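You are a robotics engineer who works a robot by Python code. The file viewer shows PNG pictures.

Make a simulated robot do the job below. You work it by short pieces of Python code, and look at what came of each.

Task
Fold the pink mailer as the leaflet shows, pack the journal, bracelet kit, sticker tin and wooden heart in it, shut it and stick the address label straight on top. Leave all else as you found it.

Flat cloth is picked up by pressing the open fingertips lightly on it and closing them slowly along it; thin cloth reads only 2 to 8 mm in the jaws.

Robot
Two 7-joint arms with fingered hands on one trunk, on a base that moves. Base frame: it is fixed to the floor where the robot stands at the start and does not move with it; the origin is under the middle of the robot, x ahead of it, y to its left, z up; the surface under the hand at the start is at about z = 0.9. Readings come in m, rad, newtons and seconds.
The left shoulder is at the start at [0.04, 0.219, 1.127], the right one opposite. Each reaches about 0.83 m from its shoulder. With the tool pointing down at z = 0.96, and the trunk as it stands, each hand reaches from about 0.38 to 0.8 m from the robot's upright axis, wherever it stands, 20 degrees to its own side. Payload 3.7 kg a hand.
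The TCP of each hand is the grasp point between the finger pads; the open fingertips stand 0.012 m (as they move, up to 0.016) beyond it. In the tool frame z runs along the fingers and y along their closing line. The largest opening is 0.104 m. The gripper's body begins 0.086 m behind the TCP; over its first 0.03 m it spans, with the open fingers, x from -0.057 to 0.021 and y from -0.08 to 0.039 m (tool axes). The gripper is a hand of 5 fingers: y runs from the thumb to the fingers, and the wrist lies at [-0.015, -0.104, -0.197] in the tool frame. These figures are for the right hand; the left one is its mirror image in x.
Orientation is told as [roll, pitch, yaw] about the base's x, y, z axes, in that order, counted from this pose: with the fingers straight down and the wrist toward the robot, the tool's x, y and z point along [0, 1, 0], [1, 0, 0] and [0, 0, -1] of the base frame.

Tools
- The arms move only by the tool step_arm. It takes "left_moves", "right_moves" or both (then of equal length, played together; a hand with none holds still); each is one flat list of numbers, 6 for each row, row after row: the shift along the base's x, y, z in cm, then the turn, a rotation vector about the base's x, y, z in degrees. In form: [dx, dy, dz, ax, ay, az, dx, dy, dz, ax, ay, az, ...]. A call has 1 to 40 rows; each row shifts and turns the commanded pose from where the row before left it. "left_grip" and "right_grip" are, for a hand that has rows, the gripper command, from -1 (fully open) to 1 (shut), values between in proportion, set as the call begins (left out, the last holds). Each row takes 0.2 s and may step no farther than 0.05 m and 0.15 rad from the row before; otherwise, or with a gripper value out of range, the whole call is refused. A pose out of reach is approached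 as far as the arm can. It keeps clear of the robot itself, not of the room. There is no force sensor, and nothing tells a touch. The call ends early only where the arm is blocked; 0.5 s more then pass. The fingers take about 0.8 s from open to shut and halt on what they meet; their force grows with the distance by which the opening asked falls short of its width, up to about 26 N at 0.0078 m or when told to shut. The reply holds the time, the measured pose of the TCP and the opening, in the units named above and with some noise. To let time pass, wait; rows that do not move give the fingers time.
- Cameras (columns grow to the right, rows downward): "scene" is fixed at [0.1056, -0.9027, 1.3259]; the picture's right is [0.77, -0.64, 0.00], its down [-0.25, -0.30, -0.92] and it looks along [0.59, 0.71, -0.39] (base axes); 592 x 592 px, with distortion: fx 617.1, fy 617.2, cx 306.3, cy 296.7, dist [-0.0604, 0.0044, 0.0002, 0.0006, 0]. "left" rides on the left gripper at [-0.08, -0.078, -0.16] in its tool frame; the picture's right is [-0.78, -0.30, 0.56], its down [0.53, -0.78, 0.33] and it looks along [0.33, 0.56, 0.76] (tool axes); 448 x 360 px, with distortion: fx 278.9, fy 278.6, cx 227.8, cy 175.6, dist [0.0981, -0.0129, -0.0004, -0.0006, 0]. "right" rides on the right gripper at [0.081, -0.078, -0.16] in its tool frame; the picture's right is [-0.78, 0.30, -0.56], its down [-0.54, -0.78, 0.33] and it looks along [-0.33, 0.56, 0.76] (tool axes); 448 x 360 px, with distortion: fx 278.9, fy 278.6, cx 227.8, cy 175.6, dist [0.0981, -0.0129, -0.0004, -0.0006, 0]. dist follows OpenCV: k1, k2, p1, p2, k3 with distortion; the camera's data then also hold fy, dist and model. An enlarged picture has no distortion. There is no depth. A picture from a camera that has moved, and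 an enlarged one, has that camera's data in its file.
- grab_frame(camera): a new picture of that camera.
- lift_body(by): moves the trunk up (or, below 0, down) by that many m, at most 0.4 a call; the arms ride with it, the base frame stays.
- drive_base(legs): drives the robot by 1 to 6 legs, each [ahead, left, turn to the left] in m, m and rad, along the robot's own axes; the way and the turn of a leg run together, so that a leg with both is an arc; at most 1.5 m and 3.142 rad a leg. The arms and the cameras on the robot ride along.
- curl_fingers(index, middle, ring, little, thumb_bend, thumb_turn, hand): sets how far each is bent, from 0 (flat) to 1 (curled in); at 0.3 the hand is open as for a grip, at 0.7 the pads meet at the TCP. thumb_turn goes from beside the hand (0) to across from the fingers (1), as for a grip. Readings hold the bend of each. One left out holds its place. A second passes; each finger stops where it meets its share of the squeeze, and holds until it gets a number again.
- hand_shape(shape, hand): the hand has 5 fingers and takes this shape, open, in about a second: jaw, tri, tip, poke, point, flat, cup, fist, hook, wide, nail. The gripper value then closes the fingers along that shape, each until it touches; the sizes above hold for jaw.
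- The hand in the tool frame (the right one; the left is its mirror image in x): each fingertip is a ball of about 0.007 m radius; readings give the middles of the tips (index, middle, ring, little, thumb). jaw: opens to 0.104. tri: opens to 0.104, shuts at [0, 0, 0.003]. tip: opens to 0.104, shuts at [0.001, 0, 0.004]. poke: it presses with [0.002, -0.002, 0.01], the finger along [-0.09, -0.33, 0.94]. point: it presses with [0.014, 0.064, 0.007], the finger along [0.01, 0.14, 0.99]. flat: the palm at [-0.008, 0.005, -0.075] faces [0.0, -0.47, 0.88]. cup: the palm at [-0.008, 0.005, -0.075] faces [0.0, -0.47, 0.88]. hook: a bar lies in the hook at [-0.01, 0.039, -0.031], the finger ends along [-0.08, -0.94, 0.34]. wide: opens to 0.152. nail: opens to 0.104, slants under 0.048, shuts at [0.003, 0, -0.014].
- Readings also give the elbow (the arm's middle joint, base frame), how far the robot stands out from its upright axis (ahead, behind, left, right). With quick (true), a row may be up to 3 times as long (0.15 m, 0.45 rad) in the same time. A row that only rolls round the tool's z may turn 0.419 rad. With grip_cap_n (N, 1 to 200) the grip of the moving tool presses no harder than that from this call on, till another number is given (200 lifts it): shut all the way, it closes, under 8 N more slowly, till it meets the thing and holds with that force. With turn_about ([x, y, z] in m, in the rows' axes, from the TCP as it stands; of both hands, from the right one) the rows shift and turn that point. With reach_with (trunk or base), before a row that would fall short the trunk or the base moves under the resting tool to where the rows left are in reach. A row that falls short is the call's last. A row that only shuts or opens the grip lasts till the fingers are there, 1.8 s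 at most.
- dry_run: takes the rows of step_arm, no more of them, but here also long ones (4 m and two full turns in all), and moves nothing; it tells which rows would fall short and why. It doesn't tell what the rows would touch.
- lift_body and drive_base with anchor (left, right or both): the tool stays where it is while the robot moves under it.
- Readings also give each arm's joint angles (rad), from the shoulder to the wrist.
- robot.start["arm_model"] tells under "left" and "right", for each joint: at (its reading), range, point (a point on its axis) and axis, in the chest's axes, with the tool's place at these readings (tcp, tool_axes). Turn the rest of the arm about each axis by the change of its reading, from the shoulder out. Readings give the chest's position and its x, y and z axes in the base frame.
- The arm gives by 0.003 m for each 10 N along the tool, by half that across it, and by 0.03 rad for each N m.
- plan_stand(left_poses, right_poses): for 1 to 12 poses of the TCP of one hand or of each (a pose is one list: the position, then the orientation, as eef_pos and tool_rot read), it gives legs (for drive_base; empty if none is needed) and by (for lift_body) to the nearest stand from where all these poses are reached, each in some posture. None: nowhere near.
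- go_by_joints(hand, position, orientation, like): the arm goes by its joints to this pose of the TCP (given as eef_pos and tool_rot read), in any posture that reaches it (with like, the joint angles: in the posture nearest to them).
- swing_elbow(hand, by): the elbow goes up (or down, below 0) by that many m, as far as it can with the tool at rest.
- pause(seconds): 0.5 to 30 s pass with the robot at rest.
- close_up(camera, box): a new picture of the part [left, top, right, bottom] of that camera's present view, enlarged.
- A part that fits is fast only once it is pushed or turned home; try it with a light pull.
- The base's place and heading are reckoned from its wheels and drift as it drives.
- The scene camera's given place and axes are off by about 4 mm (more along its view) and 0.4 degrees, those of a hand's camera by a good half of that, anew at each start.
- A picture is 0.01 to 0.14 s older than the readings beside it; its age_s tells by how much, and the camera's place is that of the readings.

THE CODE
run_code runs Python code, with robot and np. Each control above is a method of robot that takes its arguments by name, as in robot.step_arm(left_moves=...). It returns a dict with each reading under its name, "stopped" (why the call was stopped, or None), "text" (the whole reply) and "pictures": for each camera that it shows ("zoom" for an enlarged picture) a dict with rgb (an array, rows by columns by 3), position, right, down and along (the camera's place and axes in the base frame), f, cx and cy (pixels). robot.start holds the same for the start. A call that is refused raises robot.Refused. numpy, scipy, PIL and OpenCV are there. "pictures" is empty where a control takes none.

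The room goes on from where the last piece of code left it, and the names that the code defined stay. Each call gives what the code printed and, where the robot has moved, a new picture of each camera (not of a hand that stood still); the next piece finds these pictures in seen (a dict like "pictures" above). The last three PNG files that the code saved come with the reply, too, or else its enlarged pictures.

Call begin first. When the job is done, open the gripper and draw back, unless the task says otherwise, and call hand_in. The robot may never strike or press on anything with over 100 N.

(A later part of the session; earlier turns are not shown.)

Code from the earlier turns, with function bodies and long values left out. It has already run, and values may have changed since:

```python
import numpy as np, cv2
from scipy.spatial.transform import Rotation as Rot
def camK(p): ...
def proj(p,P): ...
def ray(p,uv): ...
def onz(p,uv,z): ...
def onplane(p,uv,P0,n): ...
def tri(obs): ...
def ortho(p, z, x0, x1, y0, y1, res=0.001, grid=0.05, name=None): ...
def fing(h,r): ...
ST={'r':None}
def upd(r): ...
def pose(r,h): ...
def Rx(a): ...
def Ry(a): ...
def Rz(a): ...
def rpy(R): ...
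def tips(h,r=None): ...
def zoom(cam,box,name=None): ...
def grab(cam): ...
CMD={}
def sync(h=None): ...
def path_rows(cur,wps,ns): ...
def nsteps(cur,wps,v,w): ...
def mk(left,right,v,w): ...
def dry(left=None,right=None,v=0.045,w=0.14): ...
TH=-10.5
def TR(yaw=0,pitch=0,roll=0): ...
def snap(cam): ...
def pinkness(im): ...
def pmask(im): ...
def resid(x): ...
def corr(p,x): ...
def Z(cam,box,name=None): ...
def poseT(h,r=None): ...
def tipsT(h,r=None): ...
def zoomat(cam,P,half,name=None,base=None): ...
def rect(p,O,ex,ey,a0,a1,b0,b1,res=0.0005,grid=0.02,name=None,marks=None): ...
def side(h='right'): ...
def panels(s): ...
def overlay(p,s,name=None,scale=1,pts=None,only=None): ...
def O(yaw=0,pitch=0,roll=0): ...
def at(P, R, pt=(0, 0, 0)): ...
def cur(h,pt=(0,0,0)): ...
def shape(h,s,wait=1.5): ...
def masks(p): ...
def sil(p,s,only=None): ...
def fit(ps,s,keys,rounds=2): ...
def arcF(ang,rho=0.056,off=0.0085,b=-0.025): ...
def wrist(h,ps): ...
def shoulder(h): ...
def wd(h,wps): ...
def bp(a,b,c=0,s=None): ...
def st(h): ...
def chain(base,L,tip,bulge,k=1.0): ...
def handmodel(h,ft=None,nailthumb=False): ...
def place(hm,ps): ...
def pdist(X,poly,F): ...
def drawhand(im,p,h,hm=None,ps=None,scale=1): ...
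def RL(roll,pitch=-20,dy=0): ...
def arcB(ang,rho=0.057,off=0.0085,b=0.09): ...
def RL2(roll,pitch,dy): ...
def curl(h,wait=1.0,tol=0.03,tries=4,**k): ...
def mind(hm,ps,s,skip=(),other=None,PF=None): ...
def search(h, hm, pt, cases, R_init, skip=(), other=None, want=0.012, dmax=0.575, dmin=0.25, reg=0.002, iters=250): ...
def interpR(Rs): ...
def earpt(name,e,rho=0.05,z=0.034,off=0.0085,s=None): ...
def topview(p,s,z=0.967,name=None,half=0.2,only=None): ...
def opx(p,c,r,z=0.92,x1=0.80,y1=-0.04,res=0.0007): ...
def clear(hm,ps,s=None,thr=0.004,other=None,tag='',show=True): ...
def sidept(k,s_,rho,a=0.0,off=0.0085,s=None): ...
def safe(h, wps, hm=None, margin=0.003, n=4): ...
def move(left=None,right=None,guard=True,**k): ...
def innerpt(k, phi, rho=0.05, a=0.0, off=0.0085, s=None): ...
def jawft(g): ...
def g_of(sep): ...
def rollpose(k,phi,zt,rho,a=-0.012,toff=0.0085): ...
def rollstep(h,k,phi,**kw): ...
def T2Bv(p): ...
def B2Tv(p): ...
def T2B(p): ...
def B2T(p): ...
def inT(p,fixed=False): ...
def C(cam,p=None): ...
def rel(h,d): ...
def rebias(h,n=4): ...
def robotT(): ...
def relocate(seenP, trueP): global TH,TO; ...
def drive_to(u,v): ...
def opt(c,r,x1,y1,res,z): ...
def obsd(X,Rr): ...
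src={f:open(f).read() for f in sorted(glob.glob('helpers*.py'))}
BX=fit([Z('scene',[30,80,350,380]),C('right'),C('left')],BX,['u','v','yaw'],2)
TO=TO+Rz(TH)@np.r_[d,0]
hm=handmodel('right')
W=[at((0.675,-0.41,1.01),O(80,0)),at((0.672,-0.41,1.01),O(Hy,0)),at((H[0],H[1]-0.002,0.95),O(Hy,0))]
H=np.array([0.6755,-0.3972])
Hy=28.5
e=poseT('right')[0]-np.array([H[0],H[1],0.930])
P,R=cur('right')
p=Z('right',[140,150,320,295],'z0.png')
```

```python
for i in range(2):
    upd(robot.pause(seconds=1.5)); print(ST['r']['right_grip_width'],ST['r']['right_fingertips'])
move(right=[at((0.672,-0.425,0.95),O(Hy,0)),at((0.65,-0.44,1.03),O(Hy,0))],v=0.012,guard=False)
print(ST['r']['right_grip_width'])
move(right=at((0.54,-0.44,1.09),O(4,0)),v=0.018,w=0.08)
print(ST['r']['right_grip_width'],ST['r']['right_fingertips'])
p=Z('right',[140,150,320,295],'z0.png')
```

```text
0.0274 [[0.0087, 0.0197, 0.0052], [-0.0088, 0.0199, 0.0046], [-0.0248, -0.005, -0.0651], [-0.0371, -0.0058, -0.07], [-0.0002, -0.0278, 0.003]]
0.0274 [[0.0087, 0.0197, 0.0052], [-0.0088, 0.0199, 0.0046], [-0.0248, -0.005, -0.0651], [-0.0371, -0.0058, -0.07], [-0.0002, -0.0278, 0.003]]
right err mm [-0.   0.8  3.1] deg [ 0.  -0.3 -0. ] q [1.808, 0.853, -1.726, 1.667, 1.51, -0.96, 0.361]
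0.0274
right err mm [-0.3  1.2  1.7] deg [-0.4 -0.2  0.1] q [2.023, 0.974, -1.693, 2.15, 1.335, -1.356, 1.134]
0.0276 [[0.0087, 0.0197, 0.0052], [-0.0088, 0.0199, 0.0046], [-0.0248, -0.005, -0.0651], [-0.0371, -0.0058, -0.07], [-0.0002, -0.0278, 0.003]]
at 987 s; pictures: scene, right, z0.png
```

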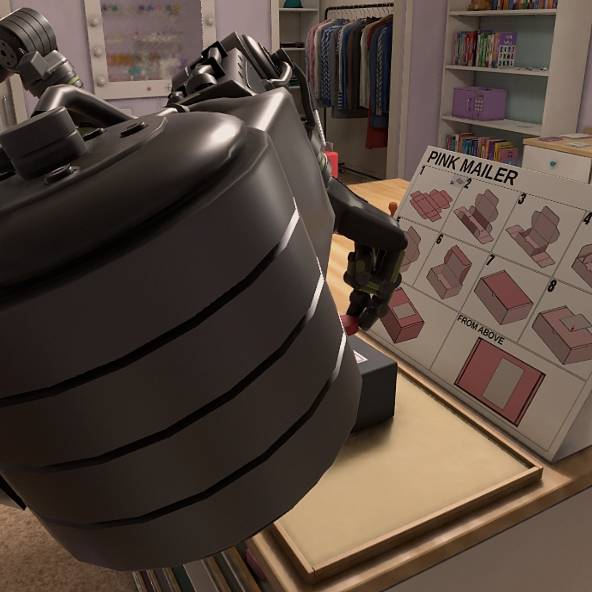

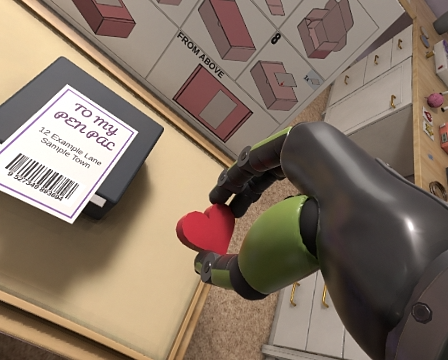

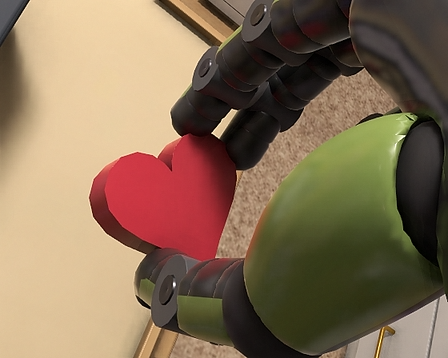

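```python
drive_to(0.036,0.195)
print(robotT(), poseT('right')[0], poseT('left')[0], ST['r']['right_grip_width'])
ps=[C('right'),C('left')]
BX3=fit(ps,BX,['u','v','yaw'],3)
overlay(ps[0],BX3,'o1.png',2); overlay(ps[1],BX3,'o2.png',2); print(BX)
```

```text
None (array([0.0322, 0.2152]), np.float64(0.36))
(array([0.0322, 0.2152]), np.float64(0.36)) [0.48406852 0.03278017 1.092     ] [0.37273448 0.48038636 1.1187    ] 0.0284
{'u': 0.5481, 'v': 0.1967, 'yaw': 6.0}
{'u': 0.5506, 'v': 0.1905, 'yaw': 4.2, 'F': 87, 'lid': -4.0, 'B': 88.8, 'eBL': 90, 'wL': 3, 'eFL': 90, 'eBR': 90, 'eFR': 90, 'sR': 90, 'iR': 180, 'sL': 90, 'iL': 180}
at 992 s; pictures: scene, right, left, o1.png, o2.png
```

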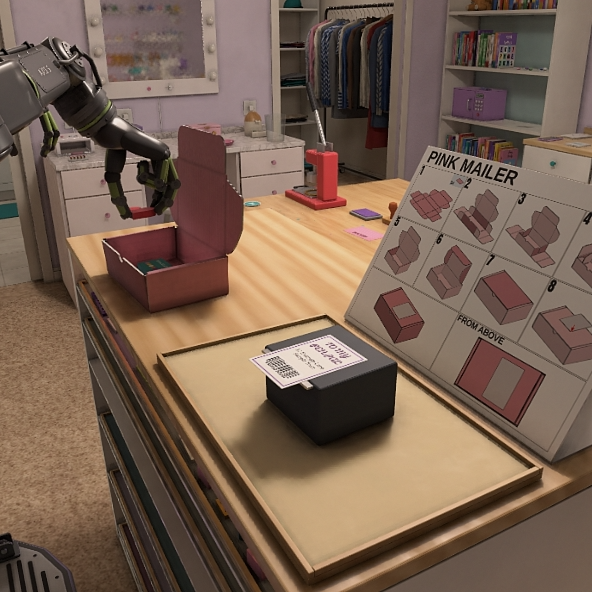

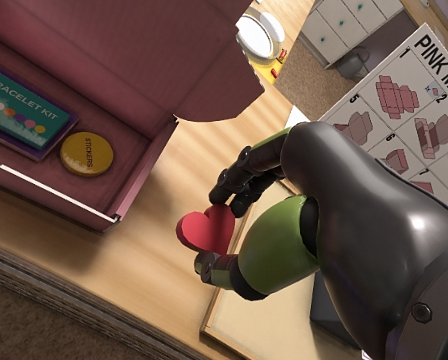

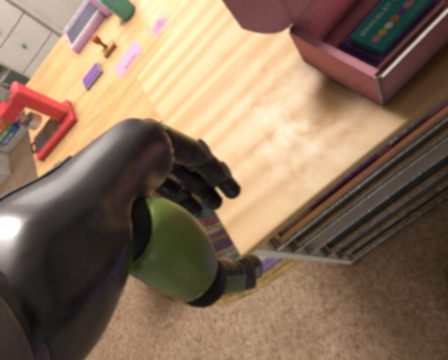

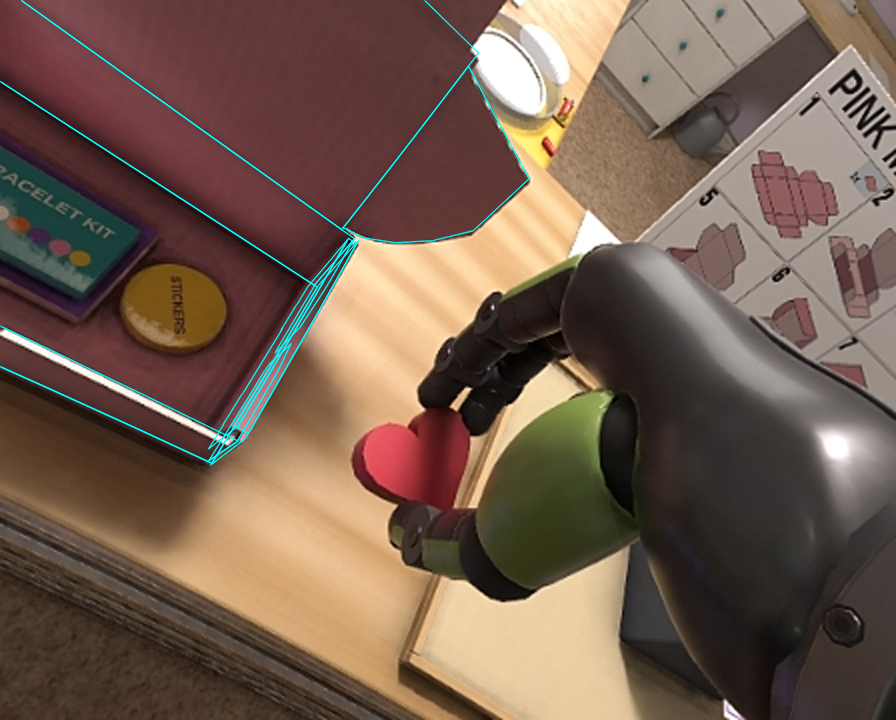

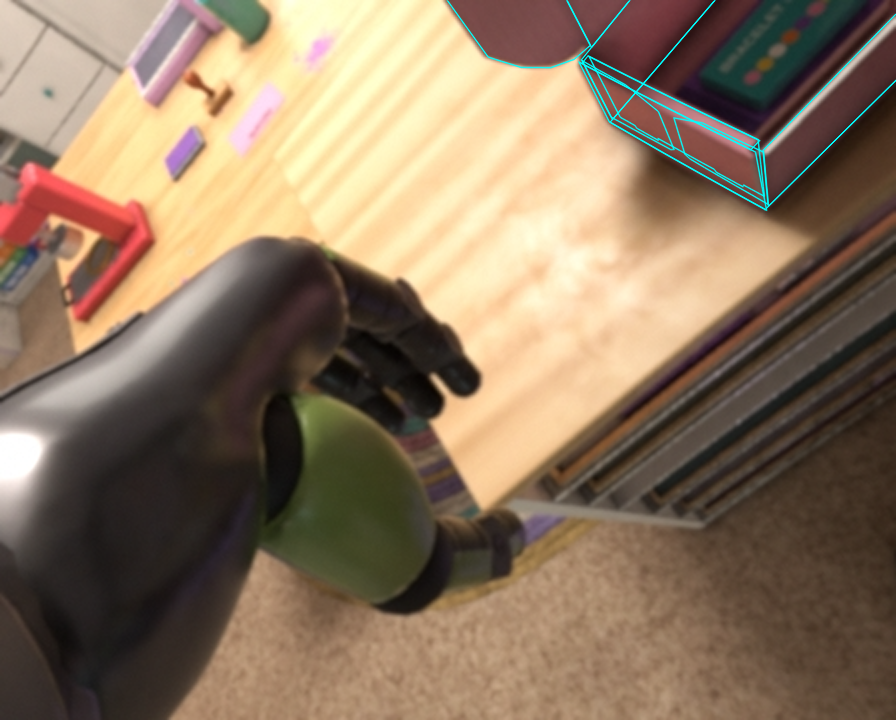

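```python
TO=TO+Rz(TH)@np.array([BX3['u']-BX['u'],BX3['v']-BX['v'],0]); BX['yaw']=5.0; y=BX['yaw']
hm=handmodel('right')
Wk=[at(bp(-0.02,-0.02,0.16),O(y,0)),at(bp(0.0,0.022,0.11),O(y,0)),at(bp(0.002,0.022,0.06),O(y,0))]
for w in Wk: clear(hm,w,BX,0.02)
move(right=Wk,v=0.018)
p=C('right'); overlay(p,BX,'o0.png',2); print(ST['r']['right_grip_width'])
move(right=at(bp(0.002,0.022,0.041),O(y,0)),v=0.005,hold=2)
print(poseT('right')[0], ST['r']['right_grip_width'])
p=C('right'); overlay(p,BX,'o1.png',2)
```

```text
right err mm [ 0.  -0.2 -0.6] deg [-0.2 -0.3  0.2] q [1.726, 0.326, -1.824, 1.759, 1.009, -1.244, 1.508]
0.0291
right err mm [-0.5 -2.4 -1.6] deg [-0.2 -0.3  0.2] q [1.689, 0.325, -1.84, 1.754, 0.965, -1.229, 1.525]
[0.55018141 0.21014654 0.9394    ] 0.0293
at 998 s; pictures: scene, right, o0.png, o1.png
```

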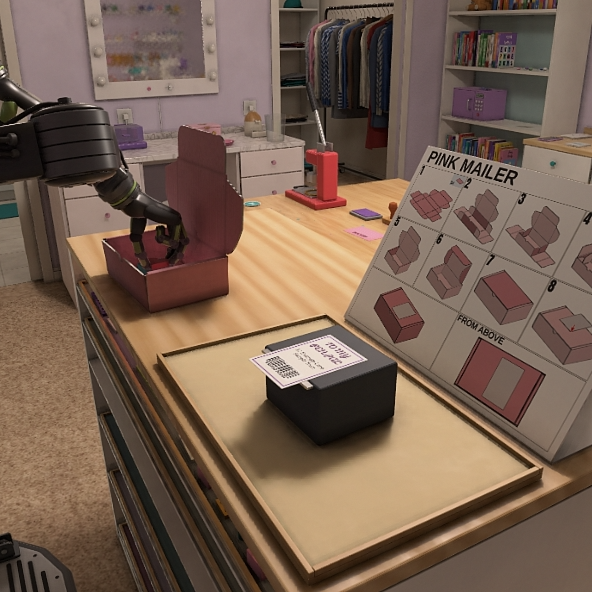

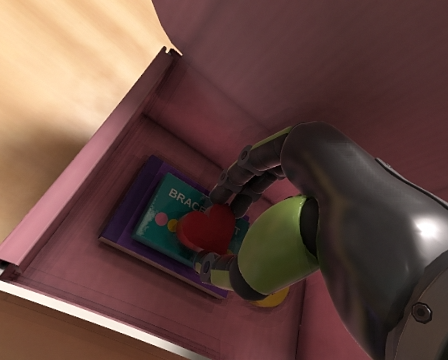

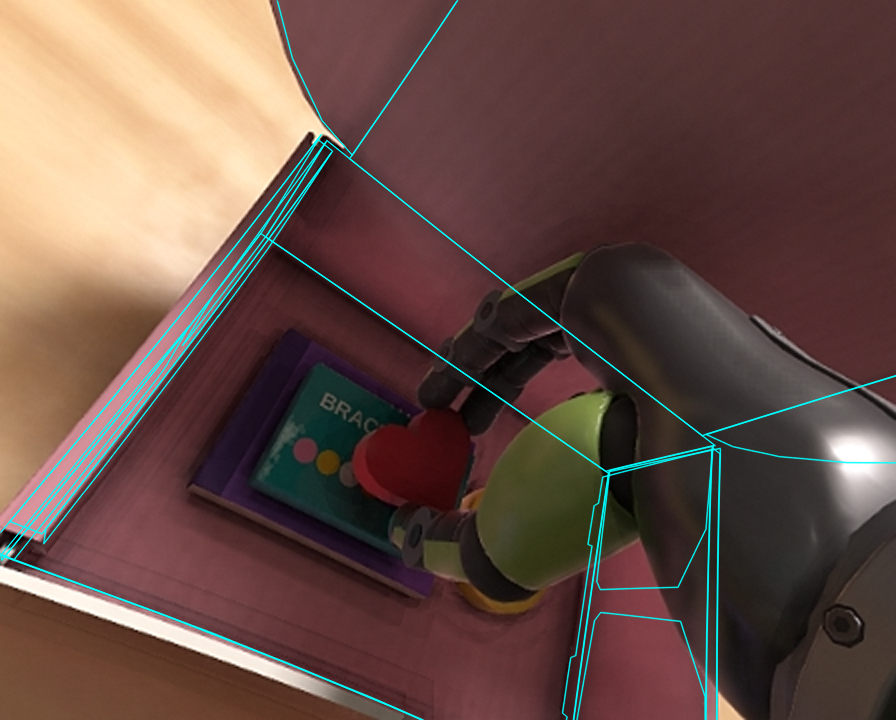

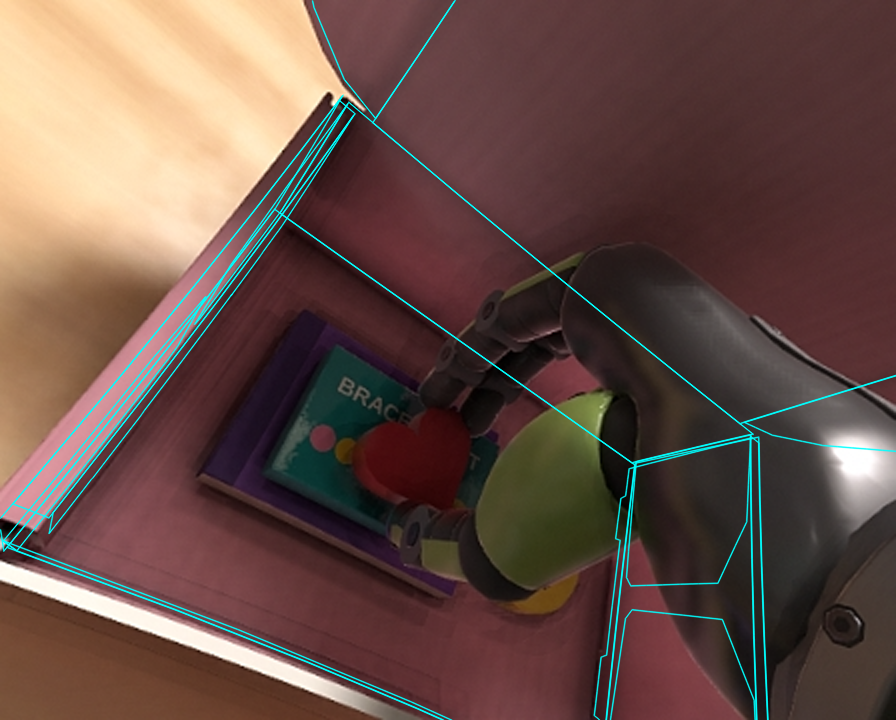

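```python
move(right=at(bp(-0.001,0.024,0.039),O(y,0)),v=0.003,hold=2)
print(poseT('right')[0])
move(right=rel('right',(0,0,0)),rg=0.05,grip_cap_n=200,hold=6)
move(right=[at(bp(-0.004,0.024,0.10),O(y,0)),at(bp(-0.04,-0.02,0.17),O(y,0))],v=0.02)
p=C('right'); overlay(p,BX,'o1.png',2)
Z('scene',[345,140,592,390],'z1.png')
```

```text
right err mm [ 0.6 -0.5 -0.4] deg [-0.1  0.2  0.3] q [1.686, 0.323, -1.836, 1.758, 0.969, -1.232, 1.531]
[0.54807591 0.21382443 0.9386    ]
right err mm [ 0.6 -0.6 -0.5] deg [-0.   0.2  0.1] q [1.686, 0.323, -1.836, 1.758, 0.97, -1.232, 1.531]
right err mm [ 0.9 -3.3 -0.3] deg [-0.   0.1  0.2] q [1.93, 0.511, -1.689, 1.946, 1.248, -1.379, 1.408]
at 1003 s; pictures: scene, right, o1.png, z1.png
```

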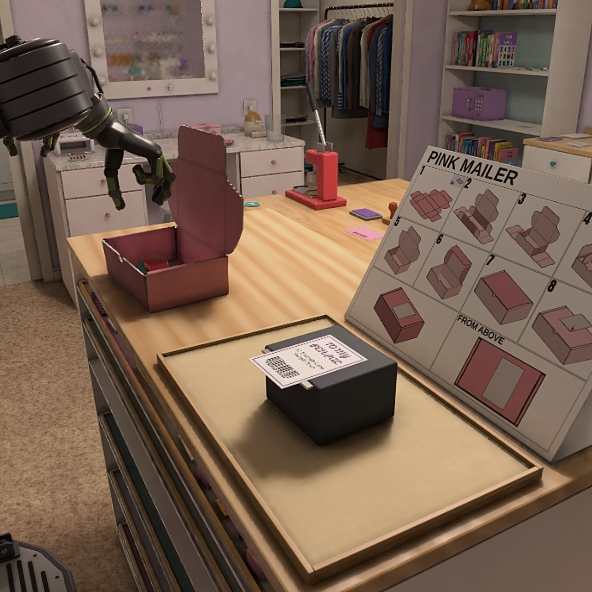

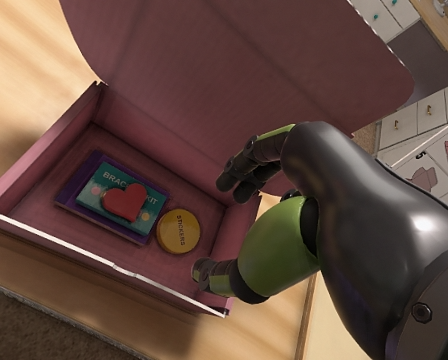

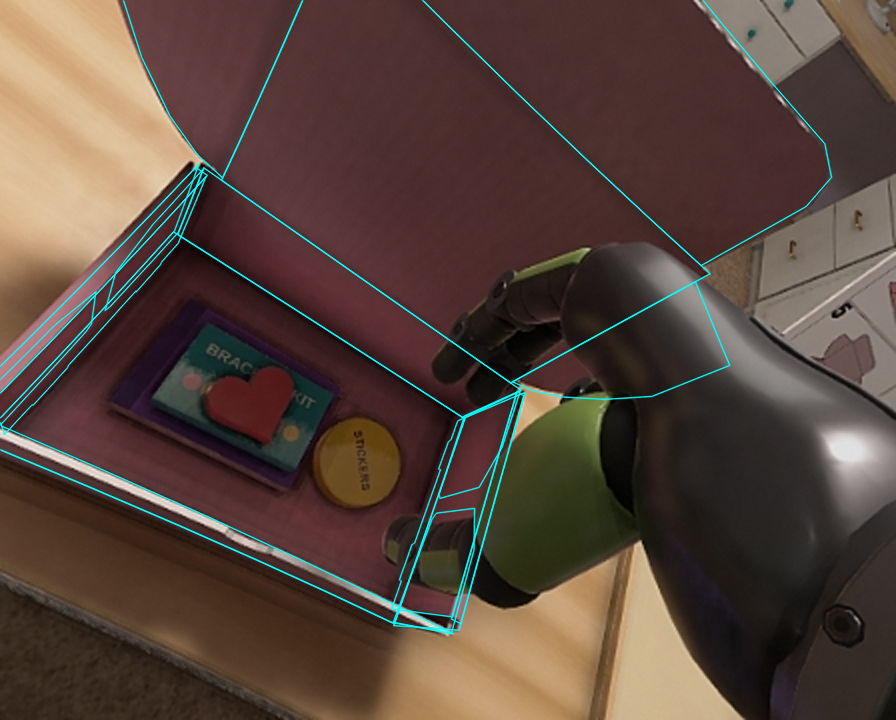

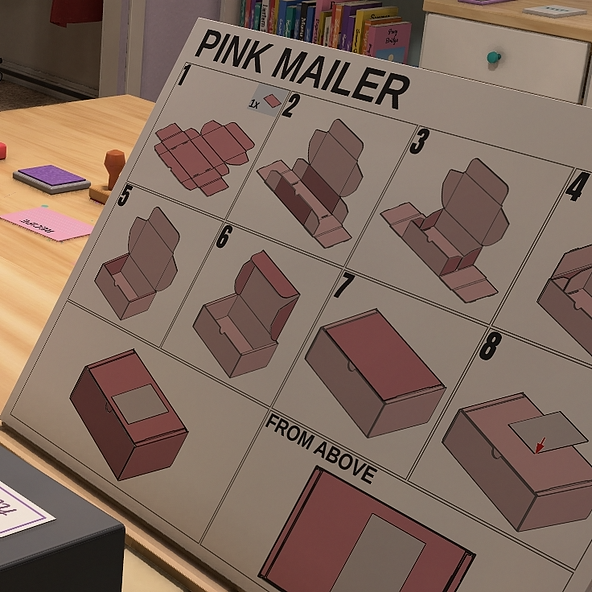

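```python
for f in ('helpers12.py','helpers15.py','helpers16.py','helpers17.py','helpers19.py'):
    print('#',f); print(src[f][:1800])
ps=[Z('scene',[30,80,350,380]),C('right'),C('left')]
BX=fit(ps,BX,['u','v','yaw','lid','F'],2); BX=fit(ps,BX,['tuck','wL','wR'],2)
overlay(ps[0],BX,'o0.png',1.5); overlay(ps[1],BX,'o1.png',2); overlay(ps[2],BX,'o2.png',2)
```

```text
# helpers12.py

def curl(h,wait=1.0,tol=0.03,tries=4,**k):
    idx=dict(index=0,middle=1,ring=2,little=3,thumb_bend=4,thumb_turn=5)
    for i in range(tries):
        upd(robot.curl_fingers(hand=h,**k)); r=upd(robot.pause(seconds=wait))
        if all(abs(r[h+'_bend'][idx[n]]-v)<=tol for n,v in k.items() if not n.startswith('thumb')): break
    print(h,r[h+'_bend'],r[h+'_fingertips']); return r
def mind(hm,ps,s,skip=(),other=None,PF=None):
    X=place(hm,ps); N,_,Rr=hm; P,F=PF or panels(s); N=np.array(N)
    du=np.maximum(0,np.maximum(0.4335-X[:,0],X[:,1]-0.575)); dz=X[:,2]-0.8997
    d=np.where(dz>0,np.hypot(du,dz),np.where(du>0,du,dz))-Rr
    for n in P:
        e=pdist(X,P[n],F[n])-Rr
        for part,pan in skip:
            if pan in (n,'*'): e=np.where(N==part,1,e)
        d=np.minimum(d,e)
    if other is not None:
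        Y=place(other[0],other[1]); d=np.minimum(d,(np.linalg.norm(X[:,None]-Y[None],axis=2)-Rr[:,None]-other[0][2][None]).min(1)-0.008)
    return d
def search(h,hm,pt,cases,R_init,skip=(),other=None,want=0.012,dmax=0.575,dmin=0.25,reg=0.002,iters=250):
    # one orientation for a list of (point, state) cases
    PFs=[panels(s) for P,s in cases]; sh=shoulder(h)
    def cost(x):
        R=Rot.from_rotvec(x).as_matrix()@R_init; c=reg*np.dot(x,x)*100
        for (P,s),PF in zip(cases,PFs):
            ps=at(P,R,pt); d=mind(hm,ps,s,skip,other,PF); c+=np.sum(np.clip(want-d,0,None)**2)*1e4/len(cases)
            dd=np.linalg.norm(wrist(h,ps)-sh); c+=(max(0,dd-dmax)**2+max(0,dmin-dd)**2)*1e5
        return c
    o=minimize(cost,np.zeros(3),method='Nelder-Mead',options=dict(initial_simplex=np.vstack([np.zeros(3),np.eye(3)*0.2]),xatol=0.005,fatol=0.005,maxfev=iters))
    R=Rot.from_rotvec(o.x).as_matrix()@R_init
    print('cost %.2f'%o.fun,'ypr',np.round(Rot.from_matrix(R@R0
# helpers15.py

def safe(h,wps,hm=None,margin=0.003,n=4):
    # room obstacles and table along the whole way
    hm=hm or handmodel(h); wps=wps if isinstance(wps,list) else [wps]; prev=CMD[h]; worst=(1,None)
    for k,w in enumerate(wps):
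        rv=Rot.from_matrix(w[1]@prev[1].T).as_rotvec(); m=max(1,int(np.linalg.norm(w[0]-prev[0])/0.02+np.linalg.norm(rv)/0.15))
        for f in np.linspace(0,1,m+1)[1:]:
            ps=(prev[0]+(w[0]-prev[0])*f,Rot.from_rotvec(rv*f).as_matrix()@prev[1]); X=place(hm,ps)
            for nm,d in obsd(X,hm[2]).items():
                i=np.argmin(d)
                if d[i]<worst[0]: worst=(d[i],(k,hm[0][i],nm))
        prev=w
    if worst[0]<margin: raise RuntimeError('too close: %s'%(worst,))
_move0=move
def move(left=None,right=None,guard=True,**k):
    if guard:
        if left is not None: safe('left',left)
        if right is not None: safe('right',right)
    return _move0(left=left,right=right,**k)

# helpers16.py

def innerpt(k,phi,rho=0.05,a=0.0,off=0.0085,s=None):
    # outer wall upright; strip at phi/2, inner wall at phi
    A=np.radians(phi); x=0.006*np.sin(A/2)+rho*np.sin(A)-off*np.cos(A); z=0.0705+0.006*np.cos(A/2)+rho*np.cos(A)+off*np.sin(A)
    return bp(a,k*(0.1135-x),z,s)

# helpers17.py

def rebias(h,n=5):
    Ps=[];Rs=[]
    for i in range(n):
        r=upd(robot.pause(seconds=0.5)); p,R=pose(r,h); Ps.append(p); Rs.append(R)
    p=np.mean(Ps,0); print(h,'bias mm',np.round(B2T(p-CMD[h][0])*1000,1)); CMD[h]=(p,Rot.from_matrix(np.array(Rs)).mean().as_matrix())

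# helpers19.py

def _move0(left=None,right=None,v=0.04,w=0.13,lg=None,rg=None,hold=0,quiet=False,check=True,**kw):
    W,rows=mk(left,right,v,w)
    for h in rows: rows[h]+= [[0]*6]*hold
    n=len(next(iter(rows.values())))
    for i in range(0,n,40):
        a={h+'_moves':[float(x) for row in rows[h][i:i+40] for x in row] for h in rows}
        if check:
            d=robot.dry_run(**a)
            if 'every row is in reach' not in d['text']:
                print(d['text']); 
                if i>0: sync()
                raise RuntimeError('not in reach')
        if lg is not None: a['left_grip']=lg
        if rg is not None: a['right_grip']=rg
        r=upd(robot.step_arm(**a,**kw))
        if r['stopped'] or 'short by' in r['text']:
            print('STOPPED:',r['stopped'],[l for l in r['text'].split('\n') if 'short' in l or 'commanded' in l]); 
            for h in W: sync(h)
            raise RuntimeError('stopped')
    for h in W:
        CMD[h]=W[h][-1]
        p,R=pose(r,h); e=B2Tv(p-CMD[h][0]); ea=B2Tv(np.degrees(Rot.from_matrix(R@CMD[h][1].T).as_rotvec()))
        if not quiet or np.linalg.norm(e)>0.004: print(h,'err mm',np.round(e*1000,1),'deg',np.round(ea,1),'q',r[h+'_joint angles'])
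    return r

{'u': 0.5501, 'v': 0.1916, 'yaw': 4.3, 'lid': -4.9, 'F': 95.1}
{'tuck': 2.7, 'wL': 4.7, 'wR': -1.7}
at 1003 s; pictures: o0.png, o1.png, o2.png
```

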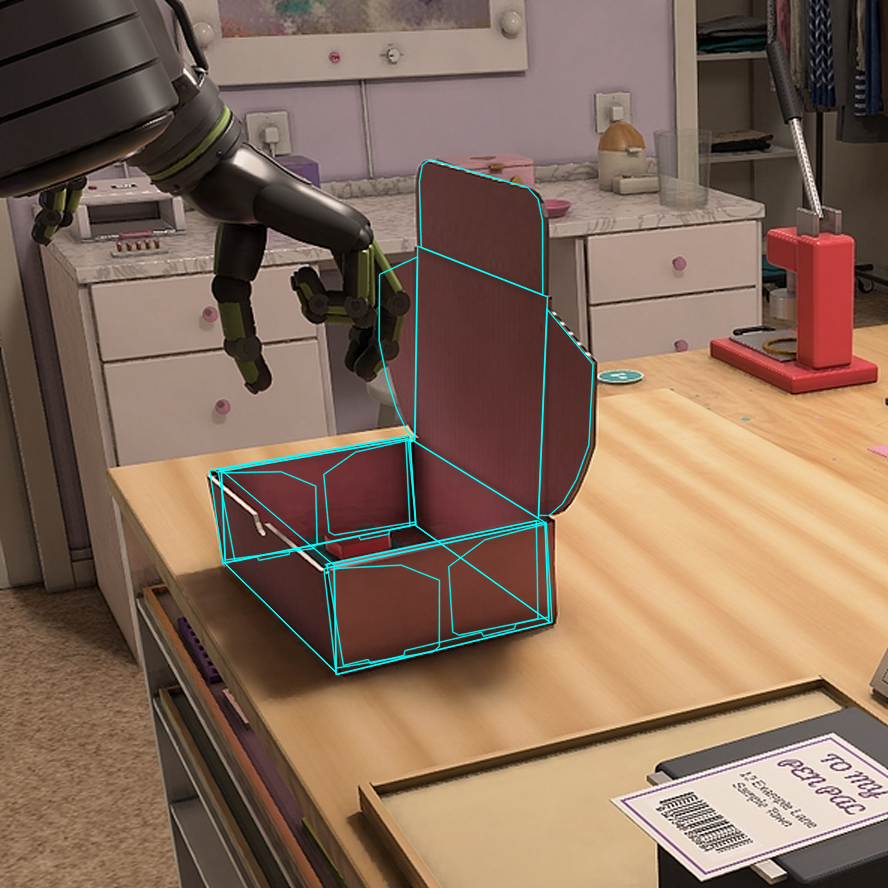

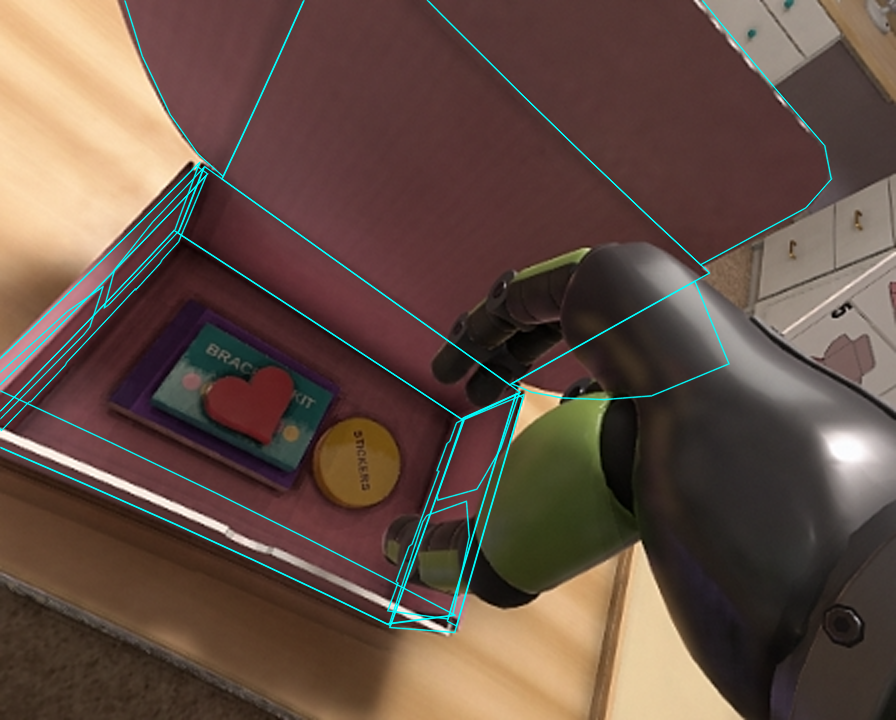

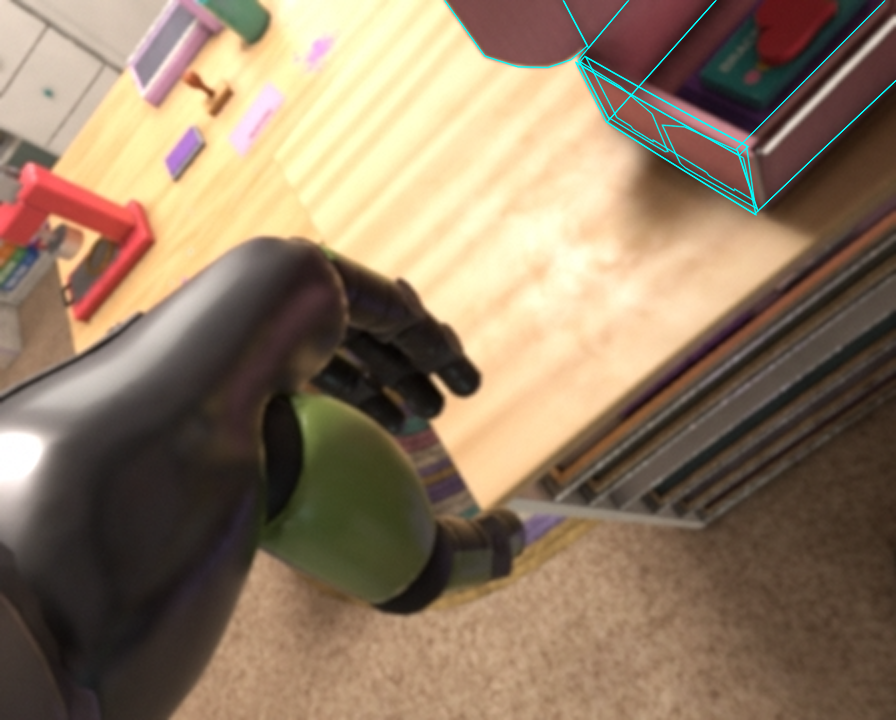

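```python
BX.update(F=86,yaw=4.5,v=0.1912,tuck=2,wL=3,wR=0,lid=-4.5)
H20='''
def stt(**k): s=dict(BX); s.update(k); return s
def tuckpose(phi,th,x=0.04,b=-0.075,beta=30,rho=0,back=0):
    s=stt(lid=phi,tuck=th); o,e,t,n=panels(s)[1]['tuck']
    z=t*np.cos(np.radians(beta))-e*np.sin(np.radians(beta)); yv=-n; R=np.array([np.cross(yv,z),yv,z]).T
    R=Rot.from_rotvec(-t*np.radians(rho)).as_matrix()@R
    return at(o+e*x+t*b-z*back,R,(0,0,0.003)),s
'''
open('helpers20.py','w').write(H20); exec(H20)
TRI=np.array([[0.0089,0.0085,0.0047],[-0.0093,0.0085,0.0039],[-0.025,-0.0052,-0.0654],[-0.0378,-0.0053,-0.07],[-0.0004,-0.0085,0.0027]])
hmT=handmodel('right',TRI)
print(jawft(-0.6))
ftL=np.array(jawft(-0.6)); ftL2=ftL.copy(); 
if ftL2[3,0]<0: ftL2[:,0]*=-1
hmL=handmodel('left',ftL2)
y=BX['yaw']
pin=at(bp(-0.002,0.0,0.015),O(y,0))
clear(hmL,pin,BX,0.015,tag='pin')
for beta in (0,25,45):
    print('beta',beta)
    Ws=[]
    for phi,th in ((-4.5,2),(5,30),(5,60),(0,90),(-5,110)):
        w,s=tuckpose(phi,th,beta=beta); Ws.append(w)
        o=clear(hmT,w,s,0.012,other=(hmL,pin),show=False); print(th,{k:round(v*1000) for k,v in o.items() if not (k[1]=='tuck' and k[0][-1] in 'T2')})
        o=clear(hmL,pin,s,0.012,show=False); print('   L',{k:round(v*1000) for k,v in o.items() if k[1] in('tuck','lid')})
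    wd('right',Ws)
```

```text
[[ 0.0061  0.0489  0.0035]
 [-0.0108  0.0493  0.0034]
 [-0.0283  0.0484 -0.0002]
 [-0.0422  0.0488 -0.0153]
 [-0.0006 -0.0501  0.0036]]
pin thumbT/base:1 indexT/base:2 middleT/base:2 thumbT/table:5 indexT/table:5 middleT/table:5 ringT/base:5 middle1/B:6 middle2/B:6
beta 0
2 {('little1', 'wR'): 9, ('little2', 'wR'): 9}
   L {('middle1', 'lid'): 10, ('middle2', 'lid'): 10}
30 {('little1', 'wR'): 10, ('little2', 'wR'): 9}
   L {('middle1', 'lid'): 10, ('middle2', 'lid'): 10}
60 {('little1', 'wR'): 10, ('little2', 'wR'): 6, ('littleT', 'wR'): 6}
   L {('middle1', 'lid'): 10, ('middle2', 'lid'): 10}
90 {('ring2', 'wR'): 7, ('ringT', 'wR'): 7, ('little1', 'wR'): 9, ('little2', 'wR'): -3, ('littleT', 'wR'): -3, ('palm', 'wR'): 10, ('thenar', 'wR'): 11}
   L {('middle1', 'lid'): 10, ('middle2', 'lid'): 10}
110 {('ring2', 'wR'): 0, ('ringT', 'wR'): 0, ('palm', 'wR'): 9, ('little1', 'wR'): 8, ('little2', 'wR'): -5, ('littleT', 'wR'): -5, ('thenar', 'wR'): 8}
   L {('middle1', 'lid'): 10, ('middle2', 'lid'): 10}
  wrist [ 0.557 -0.084  1.142] d 0.490
  wrist [ 0.536 -0.086  1.074] d 0.479
  wrist [ 0.567 -0.083  1.028] d 0.521
  wrist [ 0.621 -0.079  1.008] d 0.577
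  wrist [ 0.661 -0.076  1.003] d 0.616
beta 25
2 {}
   L {('middle1', 'lid'): 10, ('middle2', 'lid'): 10}
30 {}
   L {('middle1', 'lid'): 10, ('middle2', 'lid'): 10}
60 {}
   L {('middle1', 'lid'): 10, ('middle2', 'lid'): 10}
90 {}
   L {('middle1', 'lid'): 10, ('middle2', 'lid'): 10}
110 {}
   L {('middle1', 'lid'): 10, ('middle2', 'lid'): 10}
  wrist [ 0.562 -0.071  1.228] d 0.494
  wrist [ 0.487 -0.077  1.145] d 0.420
  wrist [ 0.49  -0.077  1.066] d 0.436
  wrist [ 0.534 -0.073  1.009] d 0.495
  wrist [ 0.576 -0.07   0.983] d 0.543
beta 45
2 {}
   L {('middle1', 'lid'): 10, ('middle2', 'lid'): 10}
30 {}
   L {('middle1', 'lid'): 10, ('middle2', 'lid'): 10}
60 {}
   L {('middle1', 'lid'): 10, ('middle2', 'lid'): 10}
90 {}
   L {('middle1', 'lid'): 10, ('middle2', 'lid'): 10}
110 {}
   L {('middle1', 'lid'): 10, ('middle2', 'lid'): 10}
  wrist [ 0.563 -0.036  1.287] d 0.501
  wrist [ 0.451 -0.044  1.195] d 0.379
  wrist [ 0.433 -0.046  1.093] d 0.371
  wrist [ 0.472 -0.043  1.011] d 0.433
  wrist [ 0.516 -0.039  0.968] d 0.490
at 1003 s; pictures: none, as the robot has not moved
```

```python
for beta in (25,35):
    pre=[at((0.50,0.06,1.12),O(10,0)), at((0.55,0.02,1.17),O(10,0,35)), tuckpose(-4.5,2,beta=beta,back=0.07)[0]]
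    seq=[tuckpose(phi,th,beta=beta)[0] for phi,th in ((-4.5,2),(2,15),(5,30),(5,45),(5,60),(3,75),(0,90),(-3,105),(-5,115))]
    print(np.round(Rz(-TH)@pre[1][1],2)); 
    for k in (3,4,6,8,10,12):
        W_,rows=mk(None,(pre+seq)[:k],0.2,0.6)
        d=robot.dry_run(right_moves=[float(x) for r_ in rows['right'] for x in r_]); print(beta,k,d['text'].split('\n')[0][:300])
```

```text
[[-0.14  0.98 -0.1 ]
 [ 0.81  0.17  0.56]
 [ 0.57  0.   -0.82]]
25 3 every row is in reach
25 4 every row is in reach
25 6 every row is in reach
25 8 every row is in reach
25 10 every row is in reach
25 12 every row is in reach
[[-0.14  0.98 -0.1 ]
 [ 0.81  0.17  0.56]
 [ 0.57  0.   -0.82]]
35 3 every row is in reach
35 4 every row is in reach
35 6 every row is in reach
35 8 every row is in reach
35 10 every row is in reach
35 12 every row is in reach
at 1003 s; pictures: scene
```

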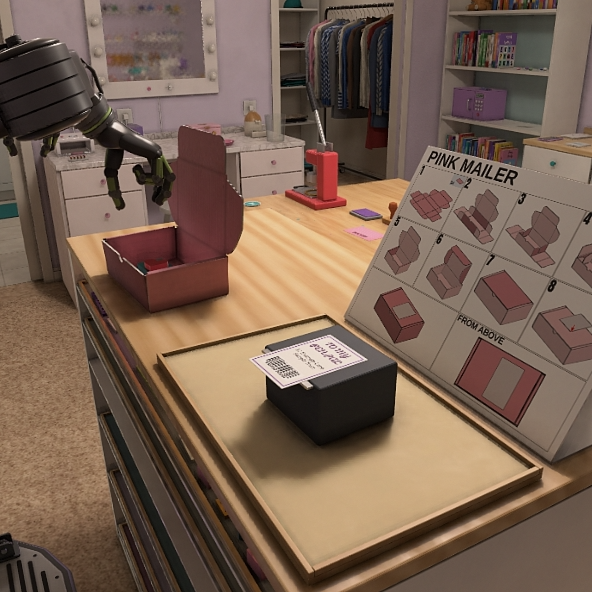

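```python
H21='''
def pathclear(h,wps,hm=None,s=None,other=None,thr=0.015,start=None):
    hm=hm or handmodel(h); wps=wps if isinstance(wps,list) else [wps]; prev=start or CMD[h]; s=s or BX
    for k,w in enumerate(wps):
        rv=Rot.from_matrix(w[1]@prev[1].T).as_rotvec(); m=max(1,int(np.linalg.norm(w[0]-prev[0])/0.012+np.linalg.norm(rv)/0.1)); out={}
        for f in np.linspace(0,1,m+1)[1:]:
            ps=(prev[0]+(w[0]-prev[0])*f,Rot.from_rotvec(rv*f).as_matrix()@prev[1])
            for kk,v in clear(hm,ps,s,thr,other,show=False).items(): out[kk]=min(out.get(kk,1),v)
        print(h,k,' '.join('%s/%s:%d'%(a[0],a[1],round(v*1000)) for a,v in sorted(out.items(),key=lambda kv:kv[1])[:7])); prev=w
def elbows():
    return {h:np.round(B2T(ST['r'][h+'_elbow']),3).tolist() for h in ('left','right')}
def views(box=(30,80,350,380),s=None,cams=('right','left')):
    ps=[Z('scene',list(box))]+[C(c) for c in cams]
    for i,p in enumerate(ps): overlay(p,s or BX,'o%d.png'%i,1.5 if i==0 else 2)
    return ps
'''
open('helpers21.py','w').write(H21); exec(H21)
beta=30
pre=[at((0.50,0.06,1.12),O(10,0)), at((0.55,0.02,1.17),O(10,0,35)), tuckpose(-4.5,2,beta=beta,back=0.07)[0]]
pathclear('right',pre,thr=0.03)
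move(right=pre,v=0.03,w=0.12,rg=0.2)
WL=[at((0.45,0.33,1.10),O(-5,0)),at(bp(-0.02,0.01,0.15),O(y,0)),at(bp(-0.003,0.0,0.10),O(y,0))]
pathclear('left',WL,hm=hmL,other=(handmodel('right'),CMD['right']),thr=0.03)
print(elbows())
```

```text
right 0 
right 1 
right 2 
right err mm [ 1.2 -2.9 -0.4] deg [-0.1 -0.2  0. ] q [1.646, 0.833, -1.353, 1.271, 2.142, -0.876, 0.637]
left 0 
left 1 
left 2 middle2/lid:12 middleT/lid:12 middle1/lid:14 ring2/lid:14 ringT/lid:14 ring1/lid:19 index2/lid:20
{'left': [0.137, 0.733, 1.228], 'right': [0.306, -0.232, 1.2]}
at 1007 s; pictures: scene, right
```

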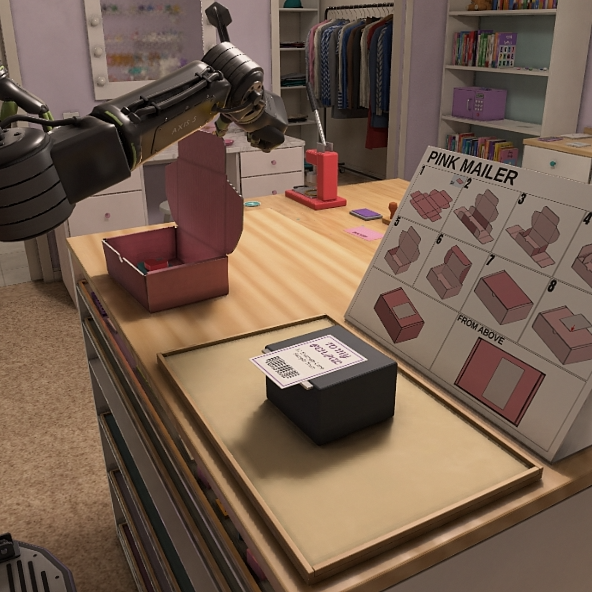

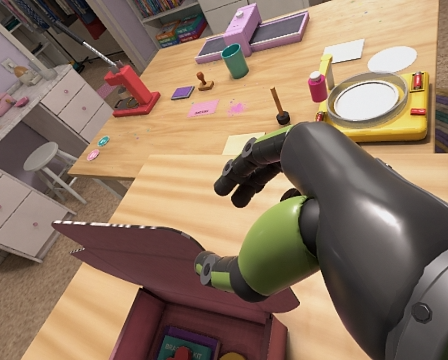

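```python
move(left=WL,v=0.03,lg=-0.6,grip_cap_n=200)
rebias('left')
print(ST['r']['left_fingertips'])
move(left=at(bp(-0.003,0.0,0.04),O(y,0)),v=0.012,hold=2)
print(np.round((tipsT('left')-bp(0,0,0))@Rz(y),4))
ps=views()
```

```text
left err mm [ 0.7  1.6 -0.8] deg [ 0.1  0.1 -0.3] q [1.834, 0.223, -1.813, 1.7, 1.141, -1.354, 1.632]
[[-0.0061, 0.0487, 0.0036], [0.0113, 0.0486, 0.0042], [0.0274, 0.0491, 0.0008], [0.0426, 0.0472, -0.0135], [0.0001, -0.0488, 0.0029]]
left err mm [-0.6  0.3  1.4] deg [0.2 0.1 0.2] q [1.733, 0.199, -1.887, 1.691, 1.028, -1.307, 1.716]
[[ 0.0451 -0.0056  0.0377]
 [ 0.0449  0.0118  0.0371]
 [ 0.0454  0.0279  0.0406]
 [ 0.0435  0.043   0.055 ]
 [-0.0524  0.0003  0.0386]]
at 1015 s; pictures: scene, left, o0.png, o1.png, o2.png
```

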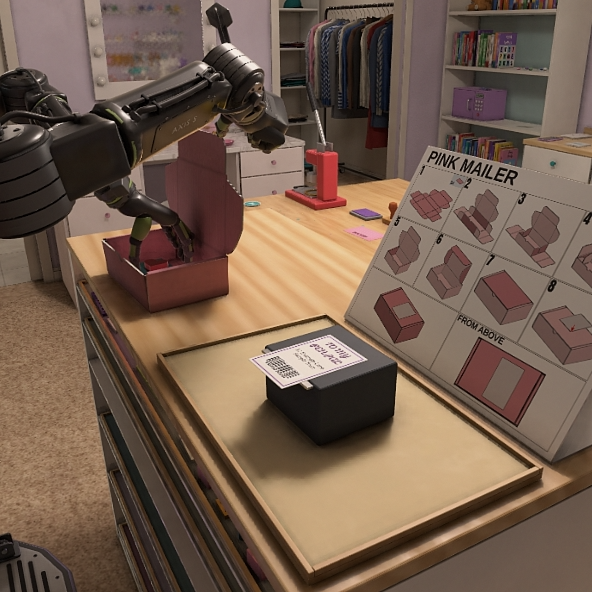

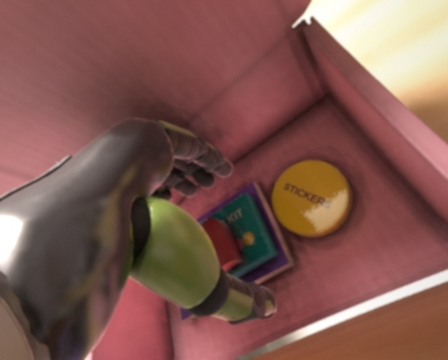

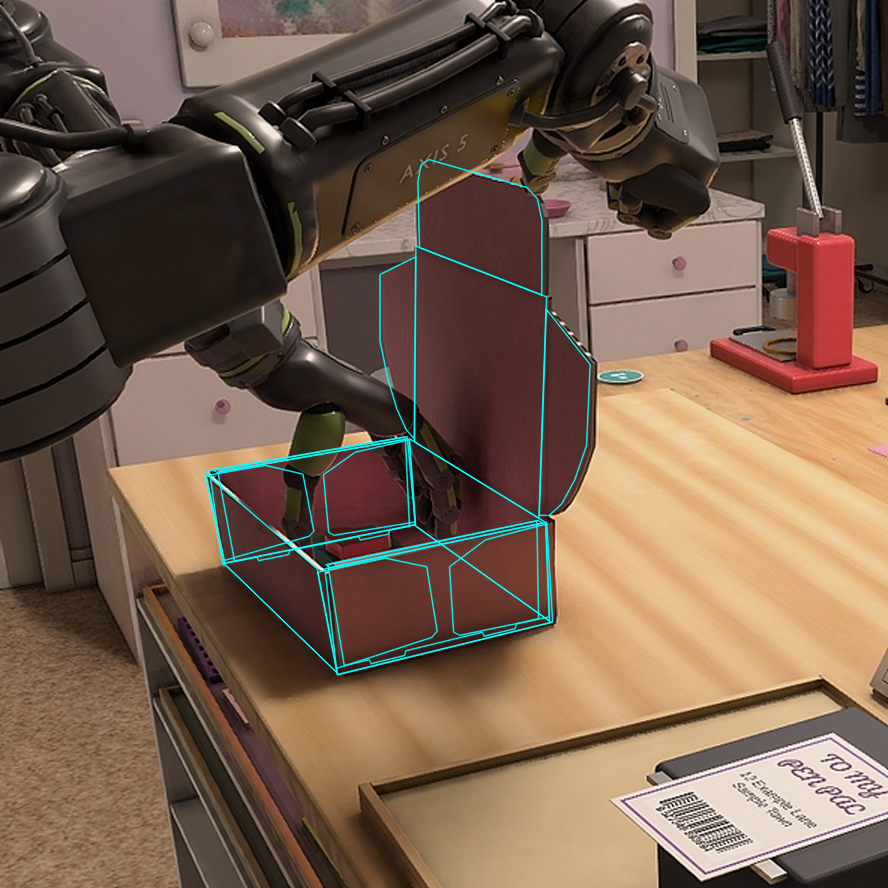

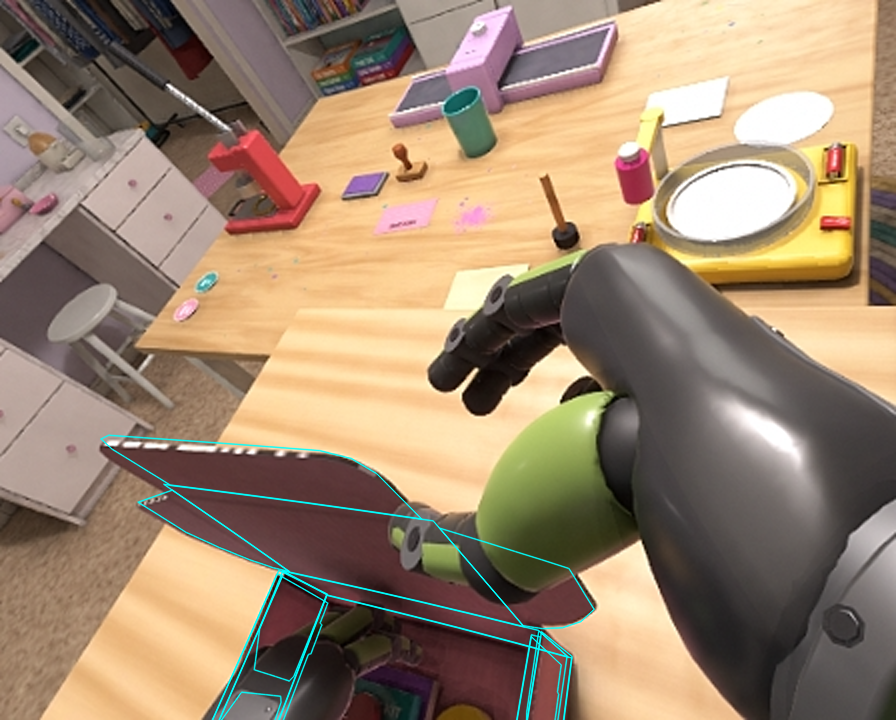

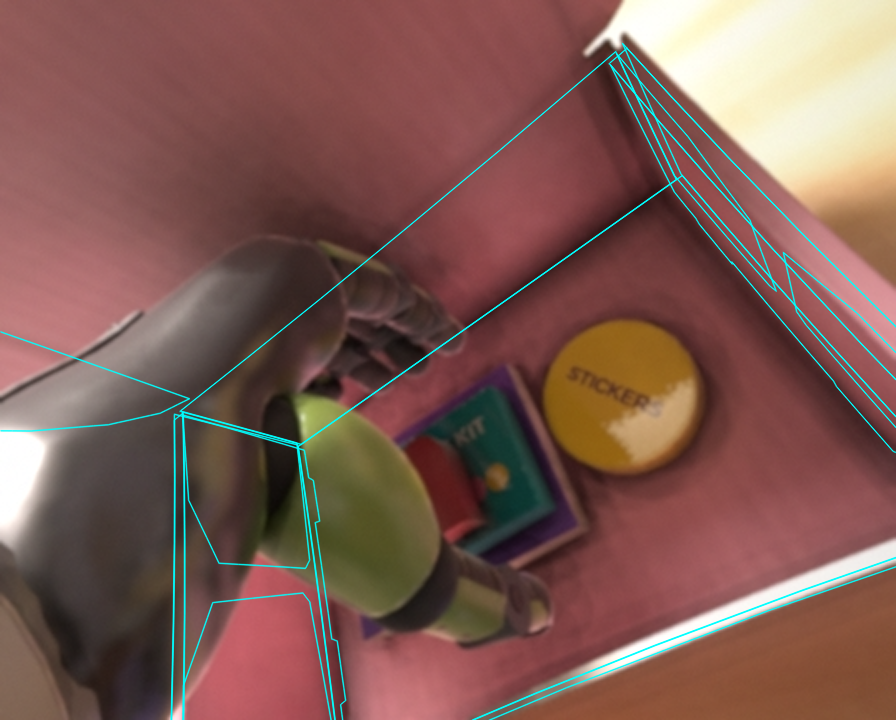

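```python
move(left=at(bp(-0.001,0.0,0.018),O(y,0)),v=0.007,hold=1)
move(left=at(bp(-0.001,0.0,0.006),O(y,0)),v=0.003,hold=2)
print(np.round((tipsT('left')-bp(0,0,0))@Rz(y),4),poseT('left')[0])
rebias('right')
w0=tuckpose(-4.5,2,x=0.042,beta=beta)[0]
pathclear('right',w0,thr=0.01)
move(right=w0,v=0.012,hold=1)
ps=views(cams=('right',))
```

```text
left err mm [-1.4 -0.3  3. ] deg [0.2 0.1 0.3] q [1.716, 0.185, -1.923, 1.676, 1.005, -1.274, 1.738]
left err mm [-0.1 -1.   6.3] deg [ 0.3 -0.6  0.3] q [1.7, 0.18, -1.93, 1.669, 0.977, -1.272, 1.751]
[[ 0.0476 -0.0069  0.0092]
 [ 0.0468  0.0104  0.0094]
 [ 0.0478  0.0266  0.0121]
 [ 0.0457  0.0418  0.0264]
 [-0.0517 -0.0014  0.0094]] [0.54901538 0.19009834 0.9123    ]
right 0 
right err mm [-0.   0.4 -0.5] deg [-0.3  0.2 -0.1] q [1.676, 0.777, -1.492, 1.396, 2.073, -0.693, 0.782]
at 1022 s; pictures: scene, right, left, o0.png, o1.png
```

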